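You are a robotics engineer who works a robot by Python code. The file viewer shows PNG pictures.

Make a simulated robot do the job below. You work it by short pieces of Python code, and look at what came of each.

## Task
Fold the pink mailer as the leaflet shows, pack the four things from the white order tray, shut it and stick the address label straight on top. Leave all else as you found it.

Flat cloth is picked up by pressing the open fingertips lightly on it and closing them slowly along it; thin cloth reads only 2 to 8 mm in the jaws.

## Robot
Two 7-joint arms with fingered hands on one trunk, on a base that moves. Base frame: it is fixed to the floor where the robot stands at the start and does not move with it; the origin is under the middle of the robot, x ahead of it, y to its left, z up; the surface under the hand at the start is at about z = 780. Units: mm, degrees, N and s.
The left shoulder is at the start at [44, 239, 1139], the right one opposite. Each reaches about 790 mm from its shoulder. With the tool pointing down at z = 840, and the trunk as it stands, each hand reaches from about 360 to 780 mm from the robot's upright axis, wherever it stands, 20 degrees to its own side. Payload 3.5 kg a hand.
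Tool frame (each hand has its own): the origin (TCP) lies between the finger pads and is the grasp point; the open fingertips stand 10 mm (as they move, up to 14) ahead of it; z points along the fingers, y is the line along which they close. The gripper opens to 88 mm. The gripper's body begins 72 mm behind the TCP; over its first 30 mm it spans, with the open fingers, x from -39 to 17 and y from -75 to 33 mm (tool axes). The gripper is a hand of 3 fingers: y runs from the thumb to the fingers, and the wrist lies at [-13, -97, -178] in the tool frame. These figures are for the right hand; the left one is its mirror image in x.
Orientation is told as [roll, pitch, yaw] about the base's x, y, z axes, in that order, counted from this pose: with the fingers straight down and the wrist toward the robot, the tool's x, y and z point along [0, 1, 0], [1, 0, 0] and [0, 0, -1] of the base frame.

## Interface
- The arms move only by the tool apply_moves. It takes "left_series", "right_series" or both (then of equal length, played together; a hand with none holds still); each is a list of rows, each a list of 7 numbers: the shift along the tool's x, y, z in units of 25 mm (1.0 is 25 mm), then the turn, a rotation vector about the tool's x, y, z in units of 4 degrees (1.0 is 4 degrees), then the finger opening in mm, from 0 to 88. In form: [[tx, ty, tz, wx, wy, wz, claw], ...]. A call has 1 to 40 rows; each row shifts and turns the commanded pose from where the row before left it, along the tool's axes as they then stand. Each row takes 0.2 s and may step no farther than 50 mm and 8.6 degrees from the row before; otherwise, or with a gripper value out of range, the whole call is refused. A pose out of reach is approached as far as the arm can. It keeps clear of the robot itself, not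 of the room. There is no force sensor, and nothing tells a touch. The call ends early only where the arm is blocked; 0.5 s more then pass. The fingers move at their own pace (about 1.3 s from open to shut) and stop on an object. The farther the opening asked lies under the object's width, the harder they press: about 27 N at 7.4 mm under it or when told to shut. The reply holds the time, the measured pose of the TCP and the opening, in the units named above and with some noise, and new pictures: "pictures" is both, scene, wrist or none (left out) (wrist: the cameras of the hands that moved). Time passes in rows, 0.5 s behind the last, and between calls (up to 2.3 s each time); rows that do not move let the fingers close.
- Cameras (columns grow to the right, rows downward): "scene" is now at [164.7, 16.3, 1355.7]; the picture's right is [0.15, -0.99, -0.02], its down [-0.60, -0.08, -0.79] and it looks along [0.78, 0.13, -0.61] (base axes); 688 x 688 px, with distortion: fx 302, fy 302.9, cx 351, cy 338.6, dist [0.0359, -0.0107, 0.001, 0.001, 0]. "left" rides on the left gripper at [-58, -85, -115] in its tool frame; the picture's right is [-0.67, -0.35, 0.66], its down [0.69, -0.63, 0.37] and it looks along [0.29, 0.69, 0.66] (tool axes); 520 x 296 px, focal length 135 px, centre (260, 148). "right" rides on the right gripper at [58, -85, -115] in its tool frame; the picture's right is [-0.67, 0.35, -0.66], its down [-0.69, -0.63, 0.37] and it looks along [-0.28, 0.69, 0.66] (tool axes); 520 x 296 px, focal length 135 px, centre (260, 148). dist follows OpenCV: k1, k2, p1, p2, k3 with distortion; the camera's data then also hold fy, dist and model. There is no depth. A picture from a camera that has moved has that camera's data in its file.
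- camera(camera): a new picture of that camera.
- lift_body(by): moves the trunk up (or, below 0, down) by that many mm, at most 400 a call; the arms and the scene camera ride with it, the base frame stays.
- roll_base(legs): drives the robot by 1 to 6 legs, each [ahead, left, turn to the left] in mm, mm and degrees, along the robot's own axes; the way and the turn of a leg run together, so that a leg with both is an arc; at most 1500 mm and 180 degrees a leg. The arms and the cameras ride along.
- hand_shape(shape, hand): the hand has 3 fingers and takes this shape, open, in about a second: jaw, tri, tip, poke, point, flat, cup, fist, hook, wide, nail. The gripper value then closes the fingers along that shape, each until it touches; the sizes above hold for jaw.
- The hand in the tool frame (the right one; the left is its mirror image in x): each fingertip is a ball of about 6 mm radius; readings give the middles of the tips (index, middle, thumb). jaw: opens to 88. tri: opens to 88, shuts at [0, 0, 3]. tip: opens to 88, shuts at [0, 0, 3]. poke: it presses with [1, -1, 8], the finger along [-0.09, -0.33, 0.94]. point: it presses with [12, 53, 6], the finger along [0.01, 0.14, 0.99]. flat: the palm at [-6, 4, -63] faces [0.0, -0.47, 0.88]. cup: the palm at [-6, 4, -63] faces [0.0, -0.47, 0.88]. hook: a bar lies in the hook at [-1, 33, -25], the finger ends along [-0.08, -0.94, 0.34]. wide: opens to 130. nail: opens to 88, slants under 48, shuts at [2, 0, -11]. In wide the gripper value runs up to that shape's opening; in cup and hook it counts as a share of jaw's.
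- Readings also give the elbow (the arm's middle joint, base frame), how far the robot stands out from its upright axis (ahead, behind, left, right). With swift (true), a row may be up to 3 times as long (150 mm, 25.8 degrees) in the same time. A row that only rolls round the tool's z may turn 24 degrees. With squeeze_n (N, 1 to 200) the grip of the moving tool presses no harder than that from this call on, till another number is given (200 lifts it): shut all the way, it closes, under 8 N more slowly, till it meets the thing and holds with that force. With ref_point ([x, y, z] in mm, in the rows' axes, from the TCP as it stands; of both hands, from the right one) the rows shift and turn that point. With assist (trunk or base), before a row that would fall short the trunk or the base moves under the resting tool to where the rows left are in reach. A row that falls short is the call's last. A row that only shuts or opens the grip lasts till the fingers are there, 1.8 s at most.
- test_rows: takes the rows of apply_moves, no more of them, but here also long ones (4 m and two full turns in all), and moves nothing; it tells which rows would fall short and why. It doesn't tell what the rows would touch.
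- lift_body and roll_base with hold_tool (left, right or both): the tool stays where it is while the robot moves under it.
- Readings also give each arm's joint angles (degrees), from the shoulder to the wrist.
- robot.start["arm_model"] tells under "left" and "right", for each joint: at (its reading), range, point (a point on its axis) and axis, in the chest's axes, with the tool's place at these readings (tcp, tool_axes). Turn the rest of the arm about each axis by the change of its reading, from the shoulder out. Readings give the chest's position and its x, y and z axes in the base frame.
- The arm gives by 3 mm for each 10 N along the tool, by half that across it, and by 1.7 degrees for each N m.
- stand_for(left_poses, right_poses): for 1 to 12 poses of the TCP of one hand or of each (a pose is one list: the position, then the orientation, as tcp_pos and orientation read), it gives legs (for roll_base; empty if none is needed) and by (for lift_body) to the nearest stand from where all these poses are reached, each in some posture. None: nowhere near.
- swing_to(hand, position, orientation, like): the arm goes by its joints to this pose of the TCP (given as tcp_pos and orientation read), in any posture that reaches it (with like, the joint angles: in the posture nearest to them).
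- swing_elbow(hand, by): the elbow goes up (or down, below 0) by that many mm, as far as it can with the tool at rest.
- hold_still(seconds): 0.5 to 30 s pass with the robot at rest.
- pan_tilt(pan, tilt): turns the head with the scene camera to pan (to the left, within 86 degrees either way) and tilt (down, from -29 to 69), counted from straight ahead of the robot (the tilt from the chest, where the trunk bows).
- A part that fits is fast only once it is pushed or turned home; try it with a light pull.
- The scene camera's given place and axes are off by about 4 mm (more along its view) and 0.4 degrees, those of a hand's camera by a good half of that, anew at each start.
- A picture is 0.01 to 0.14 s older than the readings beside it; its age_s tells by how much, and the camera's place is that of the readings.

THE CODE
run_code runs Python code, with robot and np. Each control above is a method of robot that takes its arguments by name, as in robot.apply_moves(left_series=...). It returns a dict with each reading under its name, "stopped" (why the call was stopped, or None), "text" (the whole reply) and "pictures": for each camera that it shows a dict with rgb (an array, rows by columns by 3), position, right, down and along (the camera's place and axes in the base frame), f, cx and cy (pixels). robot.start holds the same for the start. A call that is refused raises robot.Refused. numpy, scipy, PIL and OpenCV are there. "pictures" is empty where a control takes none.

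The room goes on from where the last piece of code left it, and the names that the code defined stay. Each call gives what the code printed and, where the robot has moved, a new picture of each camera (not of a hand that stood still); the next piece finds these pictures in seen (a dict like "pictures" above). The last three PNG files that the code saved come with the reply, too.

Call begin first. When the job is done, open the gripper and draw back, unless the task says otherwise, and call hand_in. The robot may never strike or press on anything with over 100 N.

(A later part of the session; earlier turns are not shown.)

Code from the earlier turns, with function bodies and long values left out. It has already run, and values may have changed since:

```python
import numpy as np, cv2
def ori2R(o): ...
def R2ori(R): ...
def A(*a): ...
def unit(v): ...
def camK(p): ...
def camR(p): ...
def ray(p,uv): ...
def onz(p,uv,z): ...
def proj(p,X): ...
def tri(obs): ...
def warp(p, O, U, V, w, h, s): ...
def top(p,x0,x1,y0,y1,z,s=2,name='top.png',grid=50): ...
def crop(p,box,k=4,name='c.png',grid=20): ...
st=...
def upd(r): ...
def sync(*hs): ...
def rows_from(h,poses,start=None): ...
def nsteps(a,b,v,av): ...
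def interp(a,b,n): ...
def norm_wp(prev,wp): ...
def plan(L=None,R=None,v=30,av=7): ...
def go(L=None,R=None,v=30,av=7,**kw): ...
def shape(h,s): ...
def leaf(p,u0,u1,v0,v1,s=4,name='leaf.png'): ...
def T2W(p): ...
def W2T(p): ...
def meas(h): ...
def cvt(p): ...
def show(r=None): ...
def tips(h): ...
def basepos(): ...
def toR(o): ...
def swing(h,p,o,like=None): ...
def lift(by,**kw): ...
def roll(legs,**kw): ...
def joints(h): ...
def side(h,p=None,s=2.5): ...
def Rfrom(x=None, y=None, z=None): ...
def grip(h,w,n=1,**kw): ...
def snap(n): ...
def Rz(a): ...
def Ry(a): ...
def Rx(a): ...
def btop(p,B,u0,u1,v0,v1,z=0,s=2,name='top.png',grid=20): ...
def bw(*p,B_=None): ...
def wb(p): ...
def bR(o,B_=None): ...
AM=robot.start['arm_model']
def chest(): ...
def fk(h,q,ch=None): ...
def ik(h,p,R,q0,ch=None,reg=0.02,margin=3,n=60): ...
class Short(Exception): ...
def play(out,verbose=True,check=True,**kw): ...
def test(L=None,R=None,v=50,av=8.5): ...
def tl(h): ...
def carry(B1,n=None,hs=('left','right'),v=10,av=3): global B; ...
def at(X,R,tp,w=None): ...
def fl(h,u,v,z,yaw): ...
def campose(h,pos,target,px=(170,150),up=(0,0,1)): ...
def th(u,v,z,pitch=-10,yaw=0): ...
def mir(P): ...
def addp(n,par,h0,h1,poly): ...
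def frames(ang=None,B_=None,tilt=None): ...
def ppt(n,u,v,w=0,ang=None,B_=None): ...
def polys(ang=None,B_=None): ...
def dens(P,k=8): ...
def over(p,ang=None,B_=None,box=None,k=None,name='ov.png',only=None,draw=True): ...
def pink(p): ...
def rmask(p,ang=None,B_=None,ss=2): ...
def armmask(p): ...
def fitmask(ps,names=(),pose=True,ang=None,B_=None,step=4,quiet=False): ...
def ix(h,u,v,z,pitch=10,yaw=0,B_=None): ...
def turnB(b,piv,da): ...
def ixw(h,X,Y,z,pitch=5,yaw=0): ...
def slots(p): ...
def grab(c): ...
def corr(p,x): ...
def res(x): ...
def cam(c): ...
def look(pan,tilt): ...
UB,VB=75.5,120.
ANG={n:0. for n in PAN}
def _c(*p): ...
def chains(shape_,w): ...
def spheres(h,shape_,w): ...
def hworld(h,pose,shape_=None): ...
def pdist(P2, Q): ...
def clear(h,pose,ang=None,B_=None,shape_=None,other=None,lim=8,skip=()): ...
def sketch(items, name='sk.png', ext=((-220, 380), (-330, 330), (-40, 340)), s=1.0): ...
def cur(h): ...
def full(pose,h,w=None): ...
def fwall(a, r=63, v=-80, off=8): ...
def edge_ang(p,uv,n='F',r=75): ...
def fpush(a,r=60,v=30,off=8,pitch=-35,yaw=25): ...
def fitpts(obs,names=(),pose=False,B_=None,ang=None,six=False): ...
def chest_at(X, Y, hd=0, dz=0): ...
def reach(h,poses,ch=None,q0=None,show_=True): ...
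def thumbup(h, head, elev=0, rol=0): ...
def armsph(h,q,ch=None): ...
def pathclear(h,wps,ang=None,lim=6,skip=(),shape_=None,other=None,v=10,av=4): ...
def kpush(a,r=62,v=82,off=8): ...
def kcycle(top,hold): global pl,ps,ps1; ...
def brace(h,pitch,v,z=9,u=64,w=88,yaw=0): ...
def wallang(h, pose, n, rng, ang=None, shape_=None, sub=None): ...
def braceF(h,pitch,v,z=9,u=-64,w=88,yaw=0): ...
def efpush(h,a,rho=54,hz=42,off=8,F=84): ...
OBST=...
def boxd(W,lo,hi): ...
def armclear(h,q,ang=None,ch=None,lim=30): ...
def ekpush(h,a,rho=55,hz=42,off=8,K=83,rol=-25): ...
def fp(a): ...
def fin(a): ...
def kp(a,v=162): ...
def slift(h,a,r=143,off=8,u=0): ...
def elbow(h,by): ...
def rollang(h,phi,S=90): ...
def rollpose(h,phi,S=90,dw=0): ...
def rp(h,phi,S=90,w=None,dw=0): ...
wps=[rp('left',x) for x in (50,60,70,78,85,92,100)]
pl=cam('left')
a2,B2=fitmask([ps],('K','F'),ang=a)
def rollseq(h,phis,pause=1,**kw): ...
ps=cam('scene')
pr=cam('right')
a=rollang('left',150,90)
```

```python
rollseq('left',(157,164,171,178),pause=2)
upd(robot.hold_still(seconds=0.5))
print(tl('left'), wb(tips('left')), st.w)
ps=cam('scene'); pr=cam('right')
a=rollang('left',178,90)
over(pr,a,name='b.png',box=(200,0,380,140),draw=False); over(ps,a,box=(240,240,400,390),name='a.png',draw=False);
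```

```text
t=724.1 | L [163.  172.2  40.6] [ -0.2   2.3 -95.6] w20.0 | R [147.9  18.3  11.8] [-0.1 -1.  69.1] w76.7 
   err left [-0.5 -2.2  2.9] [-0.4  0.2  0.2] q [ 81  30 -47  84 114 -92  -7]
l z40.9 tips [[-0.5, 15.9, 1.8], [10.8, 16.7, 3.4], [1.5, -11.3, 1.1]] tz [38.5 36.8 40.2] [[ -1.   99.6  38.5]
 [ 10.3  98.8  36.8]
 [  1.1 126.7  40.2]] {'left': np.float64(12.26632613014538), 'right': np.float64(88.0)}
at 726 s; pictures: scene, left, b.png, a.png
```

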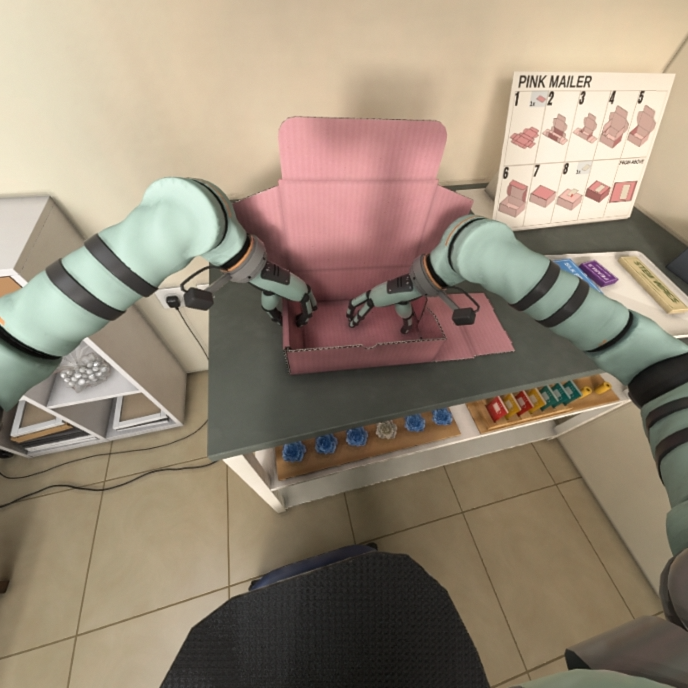

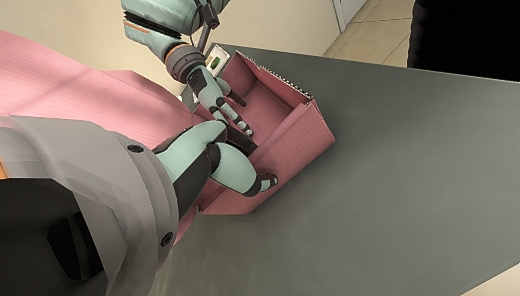

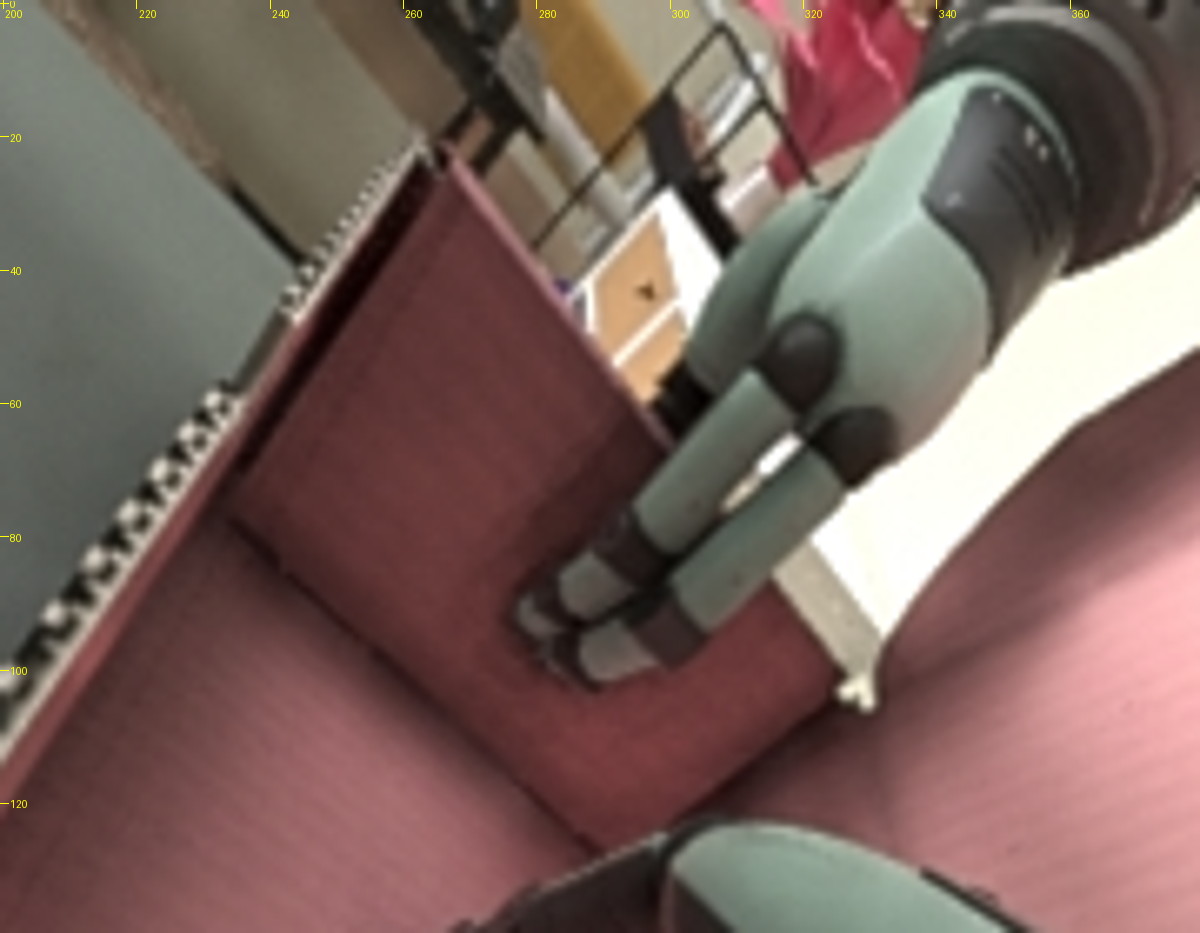

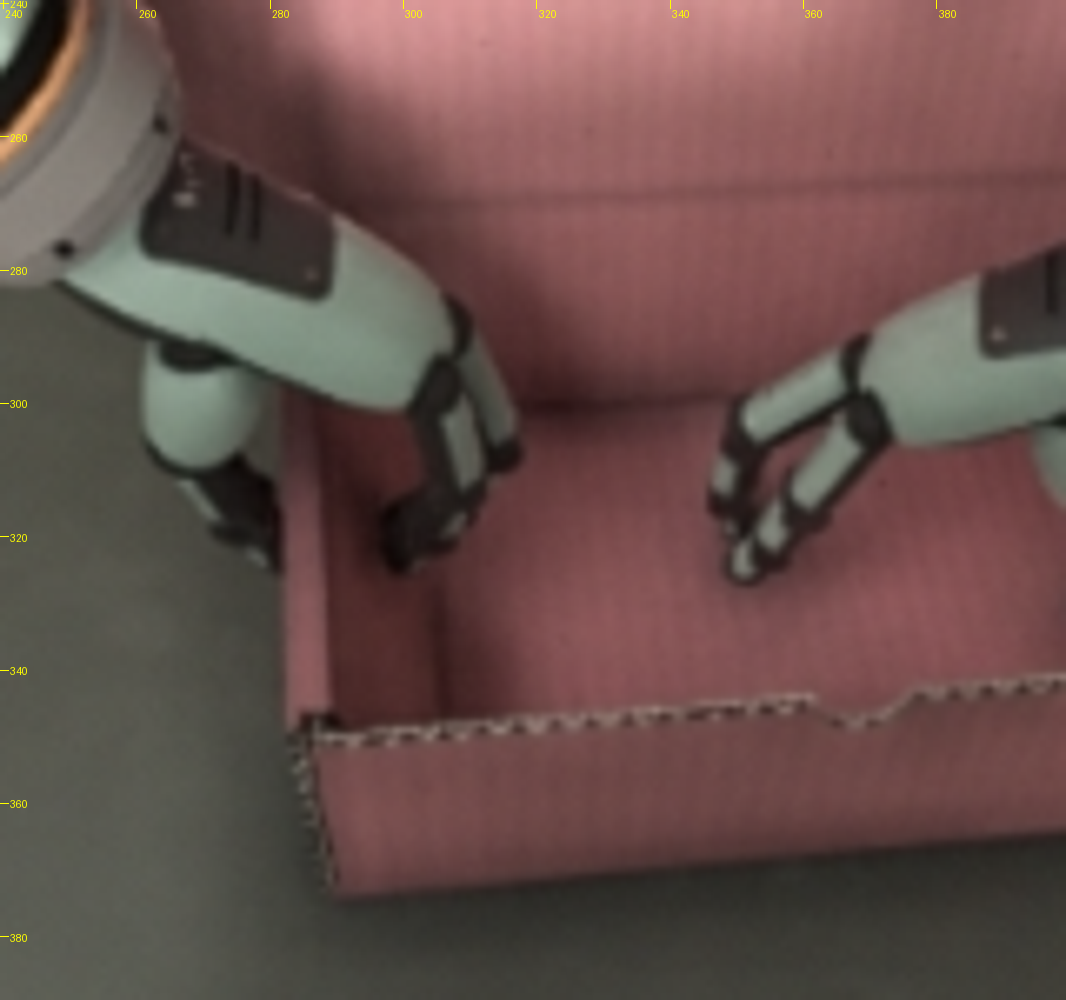

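```python
P=at(bw(0,110.5,20),bR([0,0,-90]),A(0,0,3),30)
print(clear('left',P,rollang('left',166,90),other=(cur('right'),None)))
c=cur('left')
P0=at(bw(0,111.5,38),bR([0,0,-90]),A(0,0,3),24)
play({'left':[P0,P0,P0]},verbose=False)
go(L=[P],v=6)
print(tl('left'), wb(tips('left')), st.w)
out=[]
for v_,w_ in ((112.5,22),(114.5,15),(116.5,8),(117.5,2)):
    Q=at(bw(0,v_,20),bR([0,0,-90]),A(0,0,3),w_); out+=[Q]*3
play({'left':out})
upd(robot.hold_still(seconds=1))
print(tl('left'), wb(tips('left')), st.w)
ps=cam('scene'); pr=cam('right')
over(pr,a,name='b.png',box=(200,0,380,140),draw=False); over(ps,a,box=(240,240,400,390),name='a.png',draw=False);
```

```text
{'eFL': ('t3', 7), 'SL': ('t3', 3), 'bL': ('t1', 6), 'IL': ('m3', 1)}
t=731.8 | L [163.7 169.8  22.3] [  0.    0.  -95.8] w29.3 | R [148.3  18.4  11.2] [-0.2 -1.1 68.9] w76.6 
   err left [ 0.7  1.2 -0.7] [ 0.   0.  -0.1] q [ 78  30 -46  84 112 -90 -10]
l z22.3 tips [[-4.7, 17.8, 3.0], [9.7, 18.3, 1.9], [1.6, -15.7, 0.3]] tz [19.3 20.4 22. ] [[ -4.1  93.9  19.3]
 [ 10.3  93.4  20.4]
 [  2.2 127.4  22. ]] {'left': np.float64(30.0), 'right': np.float64(88.0)}
t=735.4 | L [163.6 175.9  23. ] [  0.    0.  -95.8] w9.0 | R [148.3  17.4  11.1] [-0.2 -1.3 68.9] w87.3 
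   err left [-0.1  0.3  0. ] [ 0.   0.  -0.2] q [ 78  30 -46  84 112 -90 -10]
l z23.0 tips [[-3.6, 9.9, 0.8], [9.5, 10.3, 3.3], [-0.4, -6.1, 0.5]] tz [22.2 19.7 22.5] [[ -3.4 108.   22.2]
 [  9.7 107.6  19.7]
 [ -0.2 124.   22.5]] {'left': 2, 'right': np.float64(88.0)}
at 738 s; pictures: scene, right, left, b.png, a.png
```

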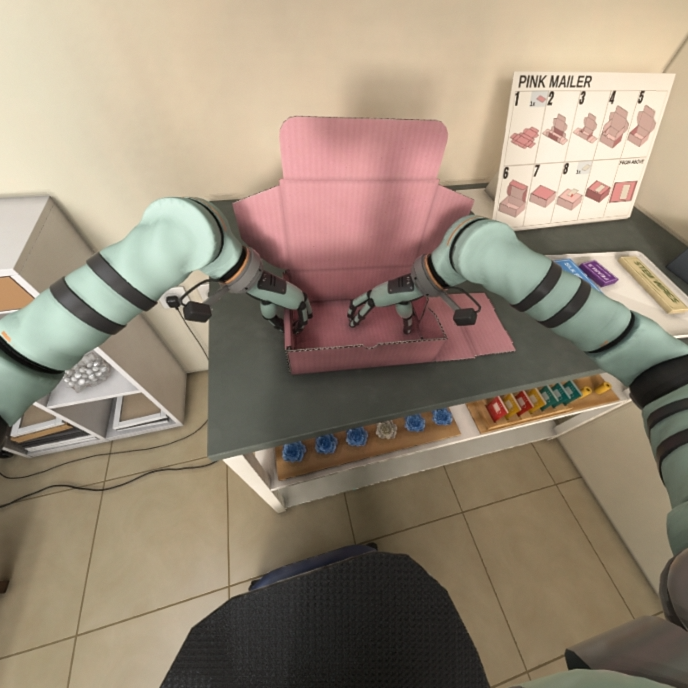

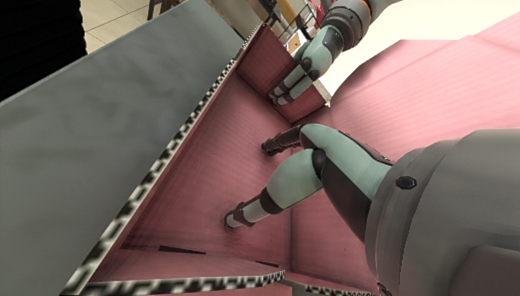

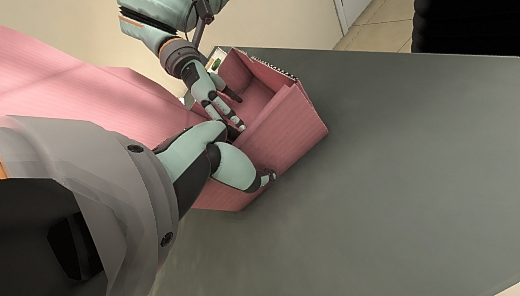

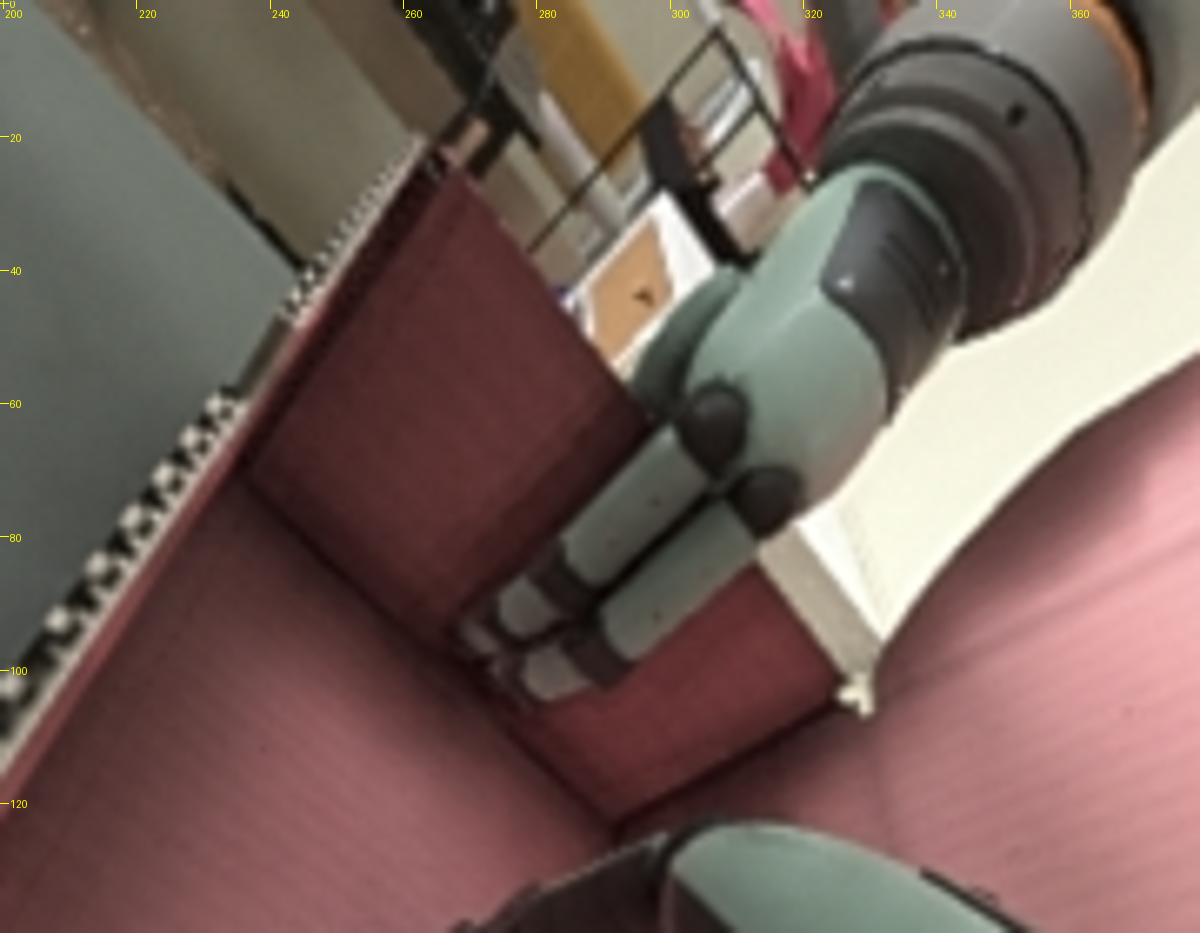

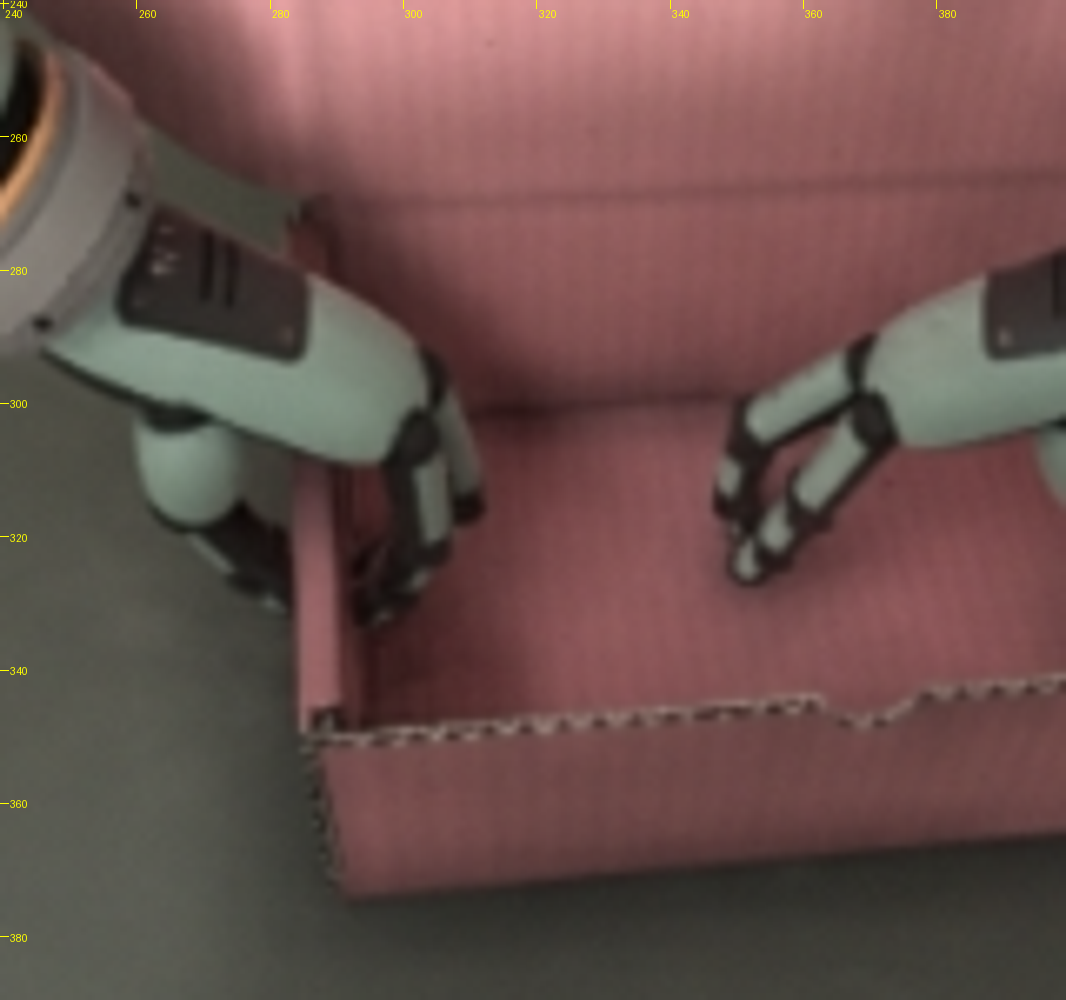

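```python
upd(robot.hold_still(seconds=2))
grip('left',45); 
go(L=[(st.cmd['left'][0]+A(0,0,85),None,45)],v=20)
upd(robot.hold_still(seconds=2))
ps=cam('scene'); pr=cam('right')
ANG.update(SL=90,bL=90,IL=90)
a2,B2=fitmask([ps],('K','lid'))
over(pr,a2,B2,name='b.png',box=(200,0,380,140)); over(ps,a2,B2,name='a.png');
```

```text
t=743.6 | L [162.7 175.8 107.9] [ -0.    0.1 -95.8] w44.4 | R [148.5  17.3  11. ] [-0.2 -1.2 68.8] w85.6 
   err left [-0.9  0.2 -0.1] [ 0.1 -0.  -0. ] q [ 87  34 -45  85 122 -96  -3]
fit B [153.3  57.9  -5.9] {'K': np.float64(87.0), 'lid': np.float64(0.1)} cost 6238
at 747 s; pictures: scene, left, b.png, a.png
```

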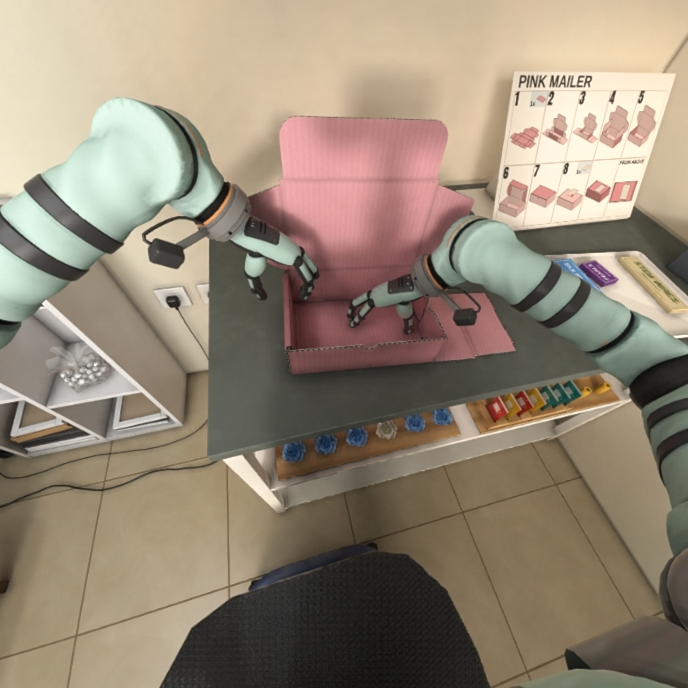

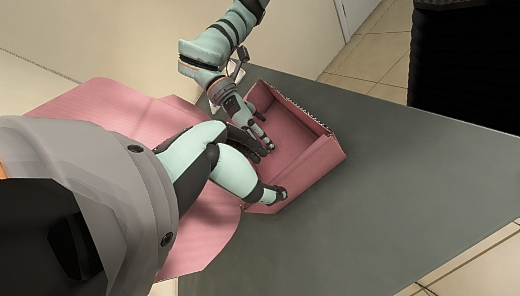

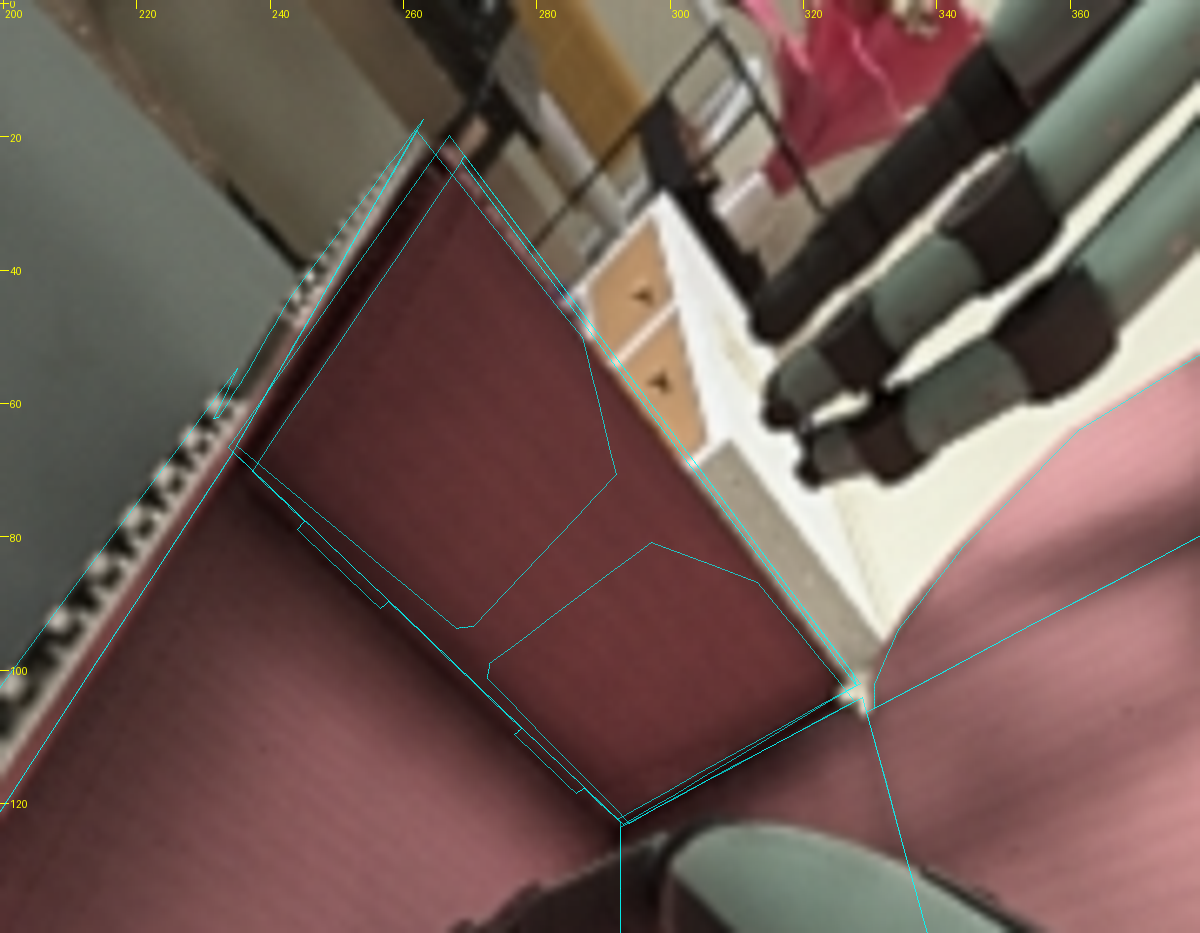

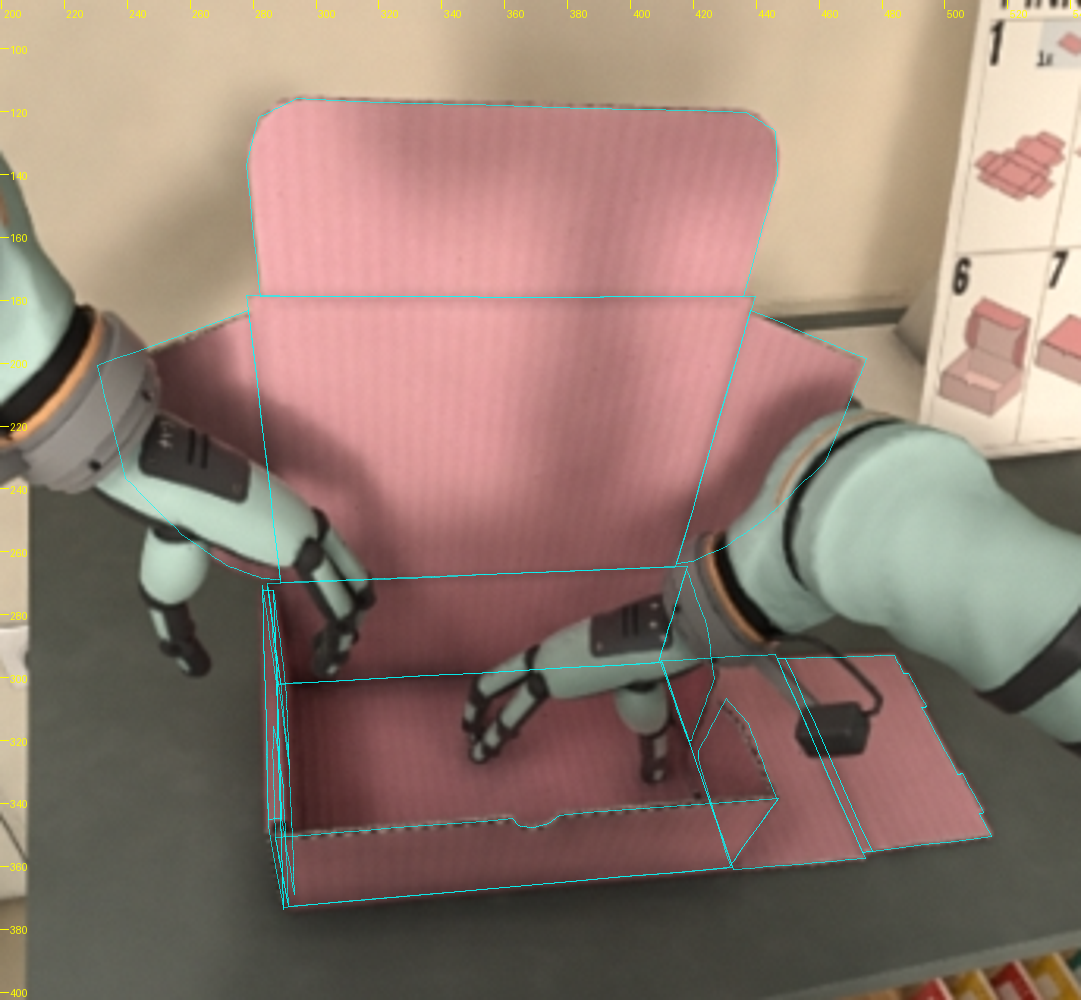

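```python
B=A(153,57.9,-5.9); ANG.update(K=87,lid=0,F=86.5,eKL=90)
print(OBST)
R1=(st.cmd['right'][0]+A(-10,0,110),None,88)
R2=(bw(-30,-160,150),bR([0,-10,60]),88)
print(pathclear('right',[R1,R2],lim=15))
go(R=[R1,R2])
def fpinch(v=-30,dz=0,w=36): 
    return at(ppt('F',-UB-52,v,-1)+A(0,0,dz),bR([0,0,0]),A(0,0,3),w)
L1=(bw(-20,90,130),bR([0,0,-70]),45)
L2=fpinch(20,70,45)
print(pathclear('left',[L1,L2],lim=15))
reach('left',[L1,L2])
go(L=[L1,L2])
```

```text
[('table', (-8, -760, -780), (595, 304, 0)), ('shelf', (378, 616, -780), (620, 1100, 25)), ('wall', (605, -900, -780), (900, 2000, 1500)), ('leaflet', (385, -770, 0), (560, -338, 270)), ('rwall', (-900, -1200, -780), (900, -815, 1500)), ('tray', (35, -680, 0), (295, -345, 35))]
{'base': ('0/25', ('m3', 5))}
t=752.4 | L [164.7 176.4 106.6] [ -0.1   0.  -95.8] w44.4 | R [107.3 -97.7 147.9] [ -0.  -10.2  54.1] w82.2 
   err right [ 0.6  0.4 -2.1] [ 0.2 -0.1  0. ] q [ 24  88   9 116 131 -72  -3]
{}
   l [ 90  36 -49  97 107 -87  25] e0 elbow [ 36. 501. 213.] wrist [139. 214. 264.]
   l [ 118   23  -76  106  102 -113  140] e0 elbow [ 39. 389. 325.] wrist [ 14. 105. 261.]
t=756.1 | L [ 75.1  85.7 126.5] [ 0.2  0.2 -6.3] w44.4 | R [106.1 -97.4 147.6] [  0.1 -10.2  54.1] w82.2 
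   err left [-0.7 -0.3 -0.3] [ 0.2  0.2 -0.4] q [ 118   23  -76  106  102 -114  140]
at 756 s; pictures: scene, right, left
```

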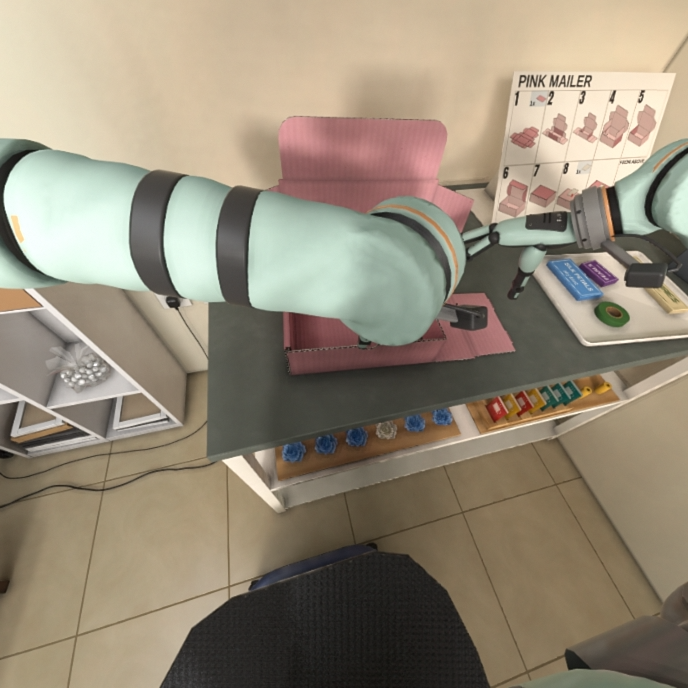

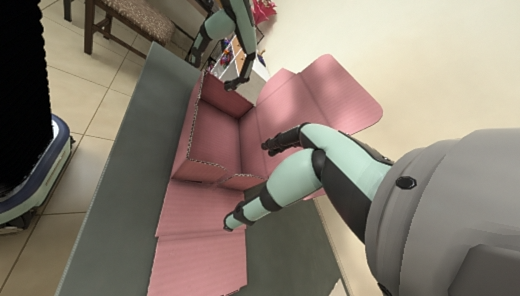

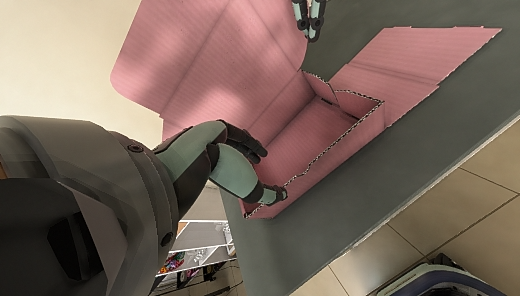

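```python
print(A(AM['left']['range']).T)
c0,C0=chest(); bp=basepos()
def chat(X,Y,dz=0,dth=0):
    c0,C0=chest(); bp=basepos(); Rr=Rz(dth)
    return A(X,Y,0)+Rr@(c0-A(bp[0],bp[1],0))+A(0,0,dz), Rr@C0
def tiltpose(P,th):
    O=bw(UB,0,0); Q=Rz(B[2])@Ry(th)@Rz(-B[2])
    return (O+Q@(P[0]-O),Q@P[1],P[2])
hL=(bw(0,45,7),bR([0,0,-75]),88)
for X,Y in ((-400,-85),(-420,-60)):
    ch=chat(X,Y); print('base',X,Y)
    o=reach('left',[fpinch(0,70),fpinch(0),tiltpose(fpinch(0),12),fpinch(0,70),(hL[0]+A(0,0,110),hL[1]),hL],ch)
    o=reach('right',[slift('right',8,u=-20),slift('right',50),slift('right',99),rp('right',0,62),rp('right',40),rp('right',100),rp('right',178)],ch)
    print([armclear('right',q,ch=ch,lim=25) for q,e in o])
```

```text
[[ -66.  -23. -147.    2. -164. -164. -172.]
 [ 170.  147.  147.  144.  164.  164.  172.]]
base -400 -85
   l [ 94  76 -62 138  95 -99 111] e0 elbow [-78. 370. 301.] wrist [ 12.  85. 261.]
   l [ 84  72 -67 138  79 -96 113] e0 elbow [-74. 370. 257.] wrist [ 12.  85. 191.]
   l [ 93  71 -66 127 101 -98 103] e0 elbow [-60. 355. 284.] wrist [ 56.  81. 232.]
   l [ 95  76 -63 138  95 -99 111] e0 elbow [-79. 370. 303.] wrist [ 12.  85. 261.]
   l [ 80  70 -49  96 136 -84 -16] e0 elbow [-73. 369. 248.] wrist [160. 168. 251.]
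   l [ 68  65 -50  94 125 -73 -26] e0 elbow [-79. 367. 191.] wrist [160. 168. 141.]
   r [ 43  51 -28 117  85 -54   1] e0 elbow [-134. -528.   74.] wrist [  79. -280.  112.]
   r [ 61  50 -30 115  88 -64  17] e0 elbow [ -66. -499.  121.] wrist [ 104. -237.  205.]
   r [ 79  34 -40 104  82 -72  32] e0 elbow [  -0. -402.  156.] wrist [ 118. -120.  248.]
   r [ 42  38 -14  98 138 -67 -47] e0 elbow [-127. -481.   36.] wrist [ 128. -306.  113.]
   r [ 54  34 -26  97 121 -56 -38] e0 elbow [ -77. -440.   54.] wrist [ 138. -211.  139.]
   r [ 65  35 -39  95 109 -57 -22] e0 elbow [ -39. -428.   95.] wrist [ 143. -163.  147.]
   r [ 86  36 -57  90 108 -78   4] e0 elbow [   9. -397.  183.] wrist [ 148. -116.  175.]
[{}, {}, {}, {'tray': 7}, {'tray': 19}, {}, {}]
base -420 -60
   l [  96   69  -64  133   95 -102  113] e0 elbow [-73. 371. 295.] wrist [ 12.  85. 261.]
   l [ 87  66 -68 133  80 -98 114] e0 elbow [-70. 371. 250.] wrist [ 12.  85. 191.]
   l [ 95  64 -67 121 101 -99 103] e0 elbow [-58. 356. 278.] wrist [ 56.  81. 232.]
   l [  97   69  -65  133   94 -101  113] e0 elbow [-73. 371. 298.] wrist [ 12.  85. 261.]
   l [ 82  64 -48  90 134 -86 -14] e0 elbow [-70. 370. 237.] wrist [160. 168. 251.]
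   l [ 70  59 -49  89 122 -77 -23] e0 elbow [-79. 367. 178.] wrist [160. 168. 141.]
   r [ 43  53 -25 112  93 -54  -7] e0 elbow [-155. -509.   80.] wrist [  79. -280.  112.]
   r [ 60  52 -29 110  94 -63  10] e0 elbow [ -90. -484.  128.] wrist [ 104. -237.  205.]
   r [ 79  38 -39 101  86 -70  26] e0 elbow [ -24. -394.  161.] wrist [ 118. -120.  248.]
   r [ 44  39 -12  92 143 -73 -49] e0 elbow [-139. -457.   44.] wrist [ 128. -306.  113.]
   r [ 54  34 -23  93 127 -61 -40] e0 elbow [ -95. -419.   58.] wrist [ 138. -211.  139.]
   r [ 64  36 -35  91 115 -61 -27] e0 elbow [ -61. -409.   96.] wrist [ 143. -163.  147.]
   r [ 84  38 -55  86 110 -80  -1] e0 elbow [ -14. -383.  180.] wrist [ 148. -116.  175.]
[{}, {}, {}, {'tray': 10}, {'tray': 24}, {}, {}]
at 756 s; pictures: none, as the robot has not moved
```

```python
bp=basepos()
r=roll([[-410-bp[0],-70-bp[1],-bp[2]]],hold_tool='left')
print(r['text'][:300]); print(joints('left'),joints('right'))
ps=look(10,40); pl=cam('left'); pr=cam('right')
a2,B2=fitmask([ps,pl],('K',))
over(ps,a2,B2,name='a.png');over(pl,a2,B2,name='b.png');
```

```text
t=762.3 | L [ 75.1  85.7 126.3] [ 0.   0.1 -6.2] w44.4 | R [  74.8 -370.5  147.7] [  0.1 -10.1  53.8] w82.2 
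base [-410.9  -70.4   -0.2]
time: 762.3
left_tcp_pos: [438.4, 602.4, 906.3]
left_orientation: [0.0, 0.1, 4.0]
left_width: 44.4
left_shape: jaw
left_fingertips: [[-5.1, 28.2, 2.7], [8.9, 28.0, 3.5], [0.2, -28.9, 1.9]]
left_joint angles: [94.6, 76.2, -62.5, 136.0, 94.8, -98.3, 108.9]
left_elbow: [223.9, 871.2, 1081.7]
right_tcp_
[ 94.6  76.2 -62.5 136.   94.8 -98.3 108.9] [ 23.3  87.5   9.6 116.  131.  -71.5  -3.5]
fit B [148.8  55.8  -5.3] {'K': np.float64(85.5)} cost 7783
at 764 s; pictures: scene, right, a.png, b.png
```

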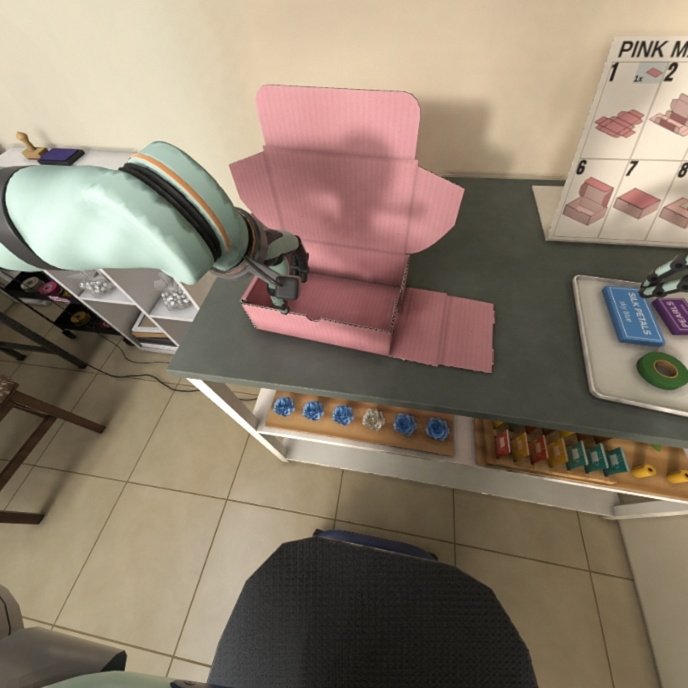

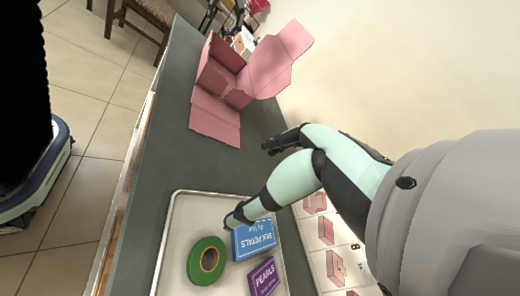

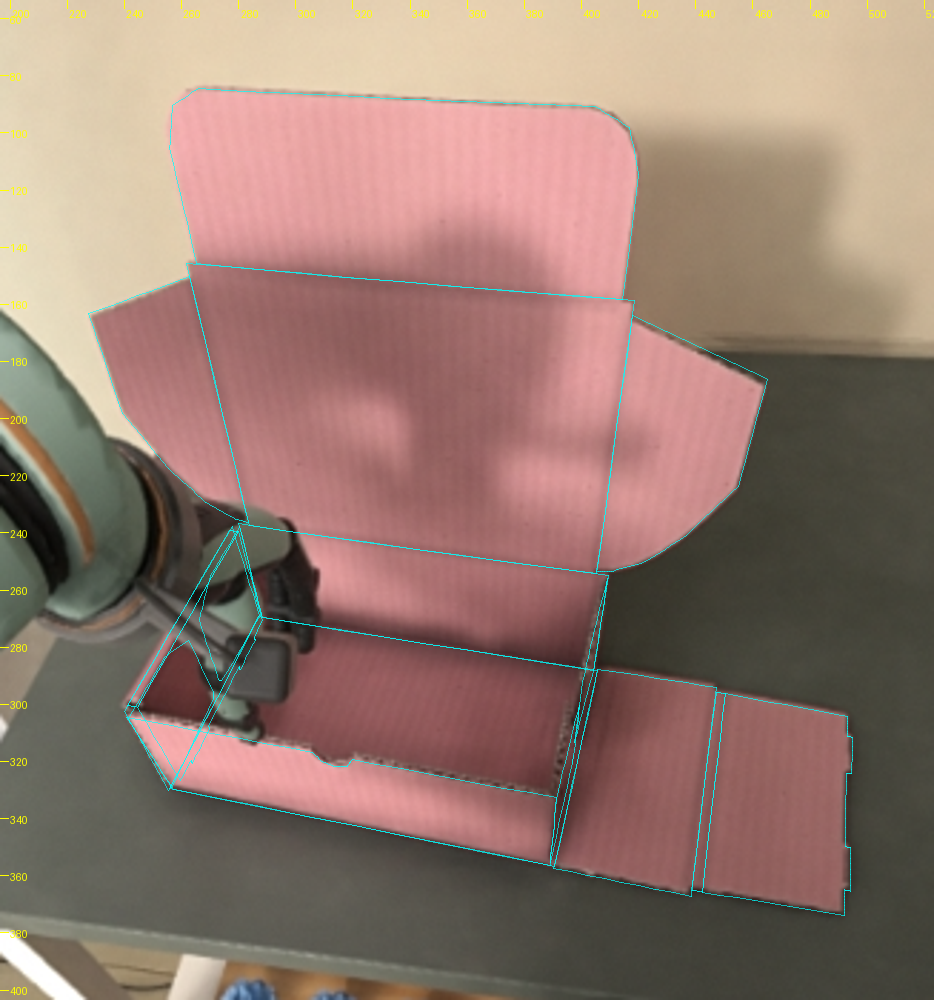

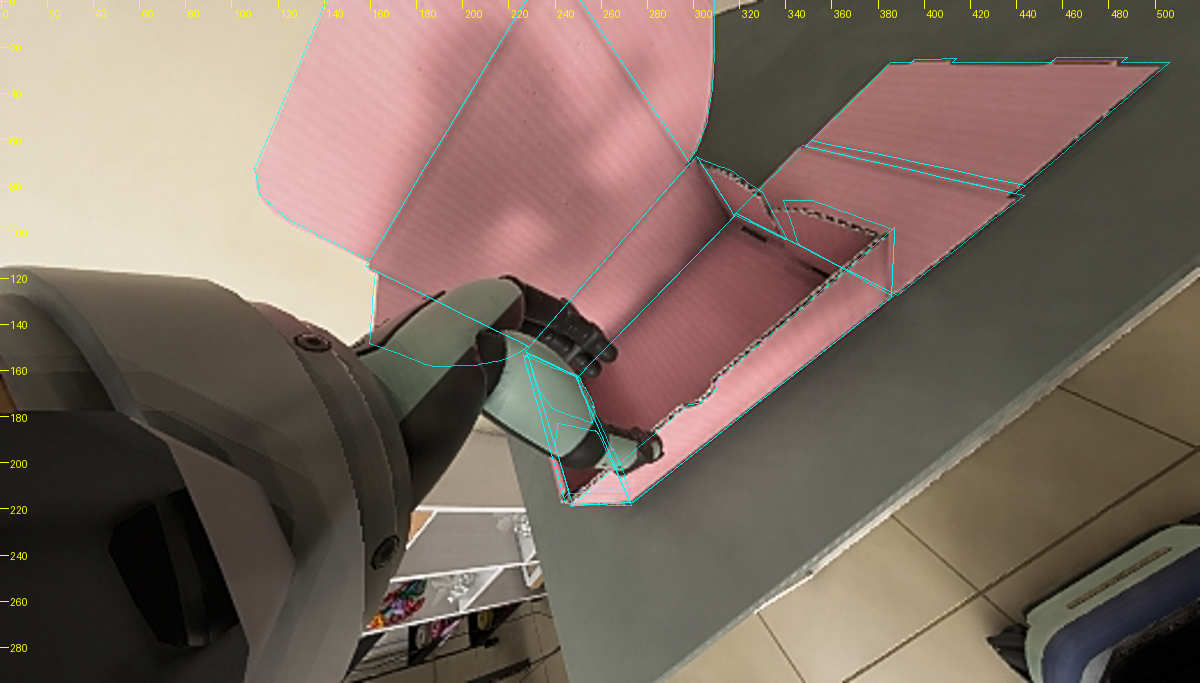

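```python
TRAY=[pr,ps]
B=A(150,56.3,-5.5); ANG.update(K=86,eFR=96)
shape('right','nail')
Rr=bR([0,-24,68])
Rpre=at(bw(-25,-305,10.5),Rr,A(0,-28,-11),44)
Rup=(Rpre[0]+A(0,0,70),Rr,44)
print(pathclear('right',[Rup,Rpre],lim=12))
o=reach('right',[Rup,Rpre]); print([armclear('right',q) for q,e in o])
W,nm=hworld('right',Rpre); print('tray dist',boxd(W,*OBST[-1][1:]).min())
go(L=[fpinch(-30,70,36),fpinch(-30,0,36)],R=[Rup],v=20)
```

```text
{'table': ('23/24', ('t2', 4))}
   r [ 43  63 -18 118 104 -57  -3] e0 elbow [-157. -552.  125.] wrist [  69. -324.  178.]
   r [ 36  57 -21 115  99 -54 -13] e0 elbow [-177. -539.   85.] wrist [  69. -324.  108.]
[{}, {}]
tray dist 46.34034591625611
t=769.1 | L [68.6 33.7 56.7] [ 0.2  0.1 -5.4] w36.5 | R [ 109.9 -218.8   81.9] [  0.  -23.7  62.2] w43.4 
   err left [ 0.8 -0.3 -0.1] [0.2 0.1 0.1] q [  92   62  -72  135   83 -104  123]
   err right [ 0.1 -0.5  0.1] [-0.3  0.1 -0.2] q [ 43  63 -18 119 104 -58  -2]
at 769 s; pictures: scene, right, left
```

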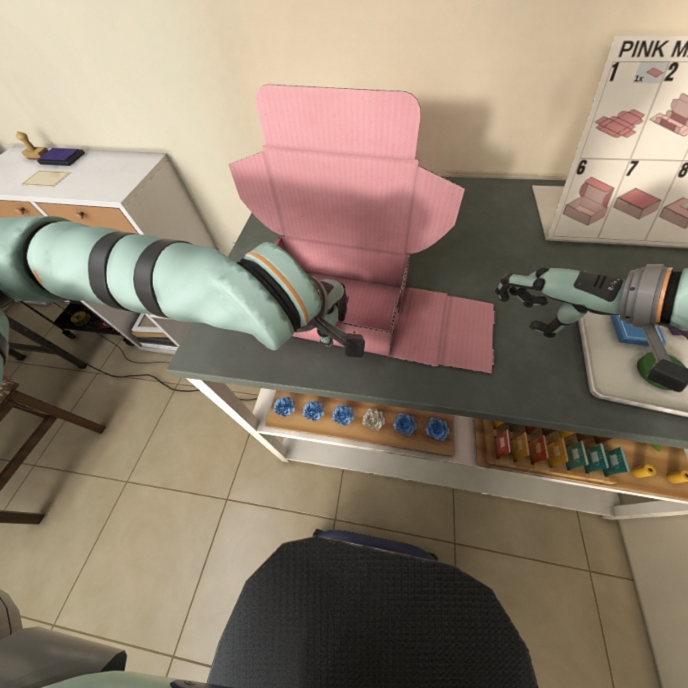

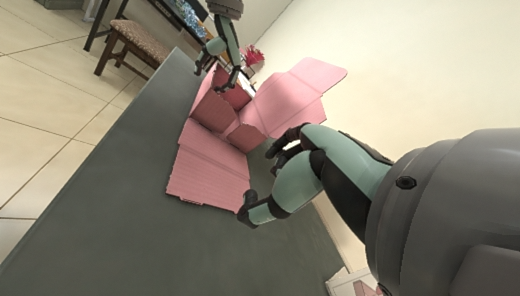

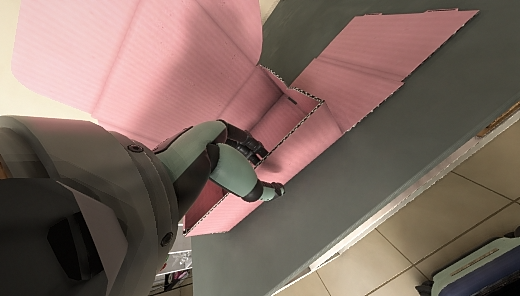

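```python
grip('left',0,squeeze_n=18)
print(tl('left'), wb(tips('left')))
go(R=[Rpre],v=15)
Lp=cur('left')
go(L=[tiltpose(Lp,t) for t in (3,6,9,12)],v=6,av=2)
ps=cam('scene'); pr=cam('right')
def Btilt(th):
    c=bw(UB-UB*np.cos(np.radians(th)),0,0); return A(c[0],c[1],B[2],UB*np.sin(np.radians(th)),th,0)
over(ps,B_=Btilt(12),name='a.png');over(pr,B_=Btilt(12),name='b.png');
```

```text
l z56.7 tips [[-4.7, 4.2, 3.1], [9.5, 4.2, 2.9], [-0.6, -5.7, 1.5]] tz [53.6 53.8 55.2] [[-74.8 -35.   53.6]
 [-74.9 -20.8  53.8]
 [-84.7 -30.9  55.2]]
t=772.7 | L [68.4 33.6 56.8] [ 0.1  0.1 -5.6] w0.8 | R [ 111.2 -218.    11.3] [ -0.3 -24.1  62.5] w43.4 
   err right [ 1.5  0.2 -0.5] [-0.  -0.3 -0.2] q [ 35  56 -19 115  99 -55 -13]
t=774.7 | L [85.3 34.  89.3] [ 0.2 12.  -5.4] w0.5 | R [ 111.4 -217.9   11.6] [ -0.2 -24.1  62.5] w43.4 
   err left [2.4 1.4 1.4] [ 0.2 -0.   0.1] q [  98   61  -69  123  102 -102  111]
at 775 s; pictures: scene, right, left, a.png, b.png
```

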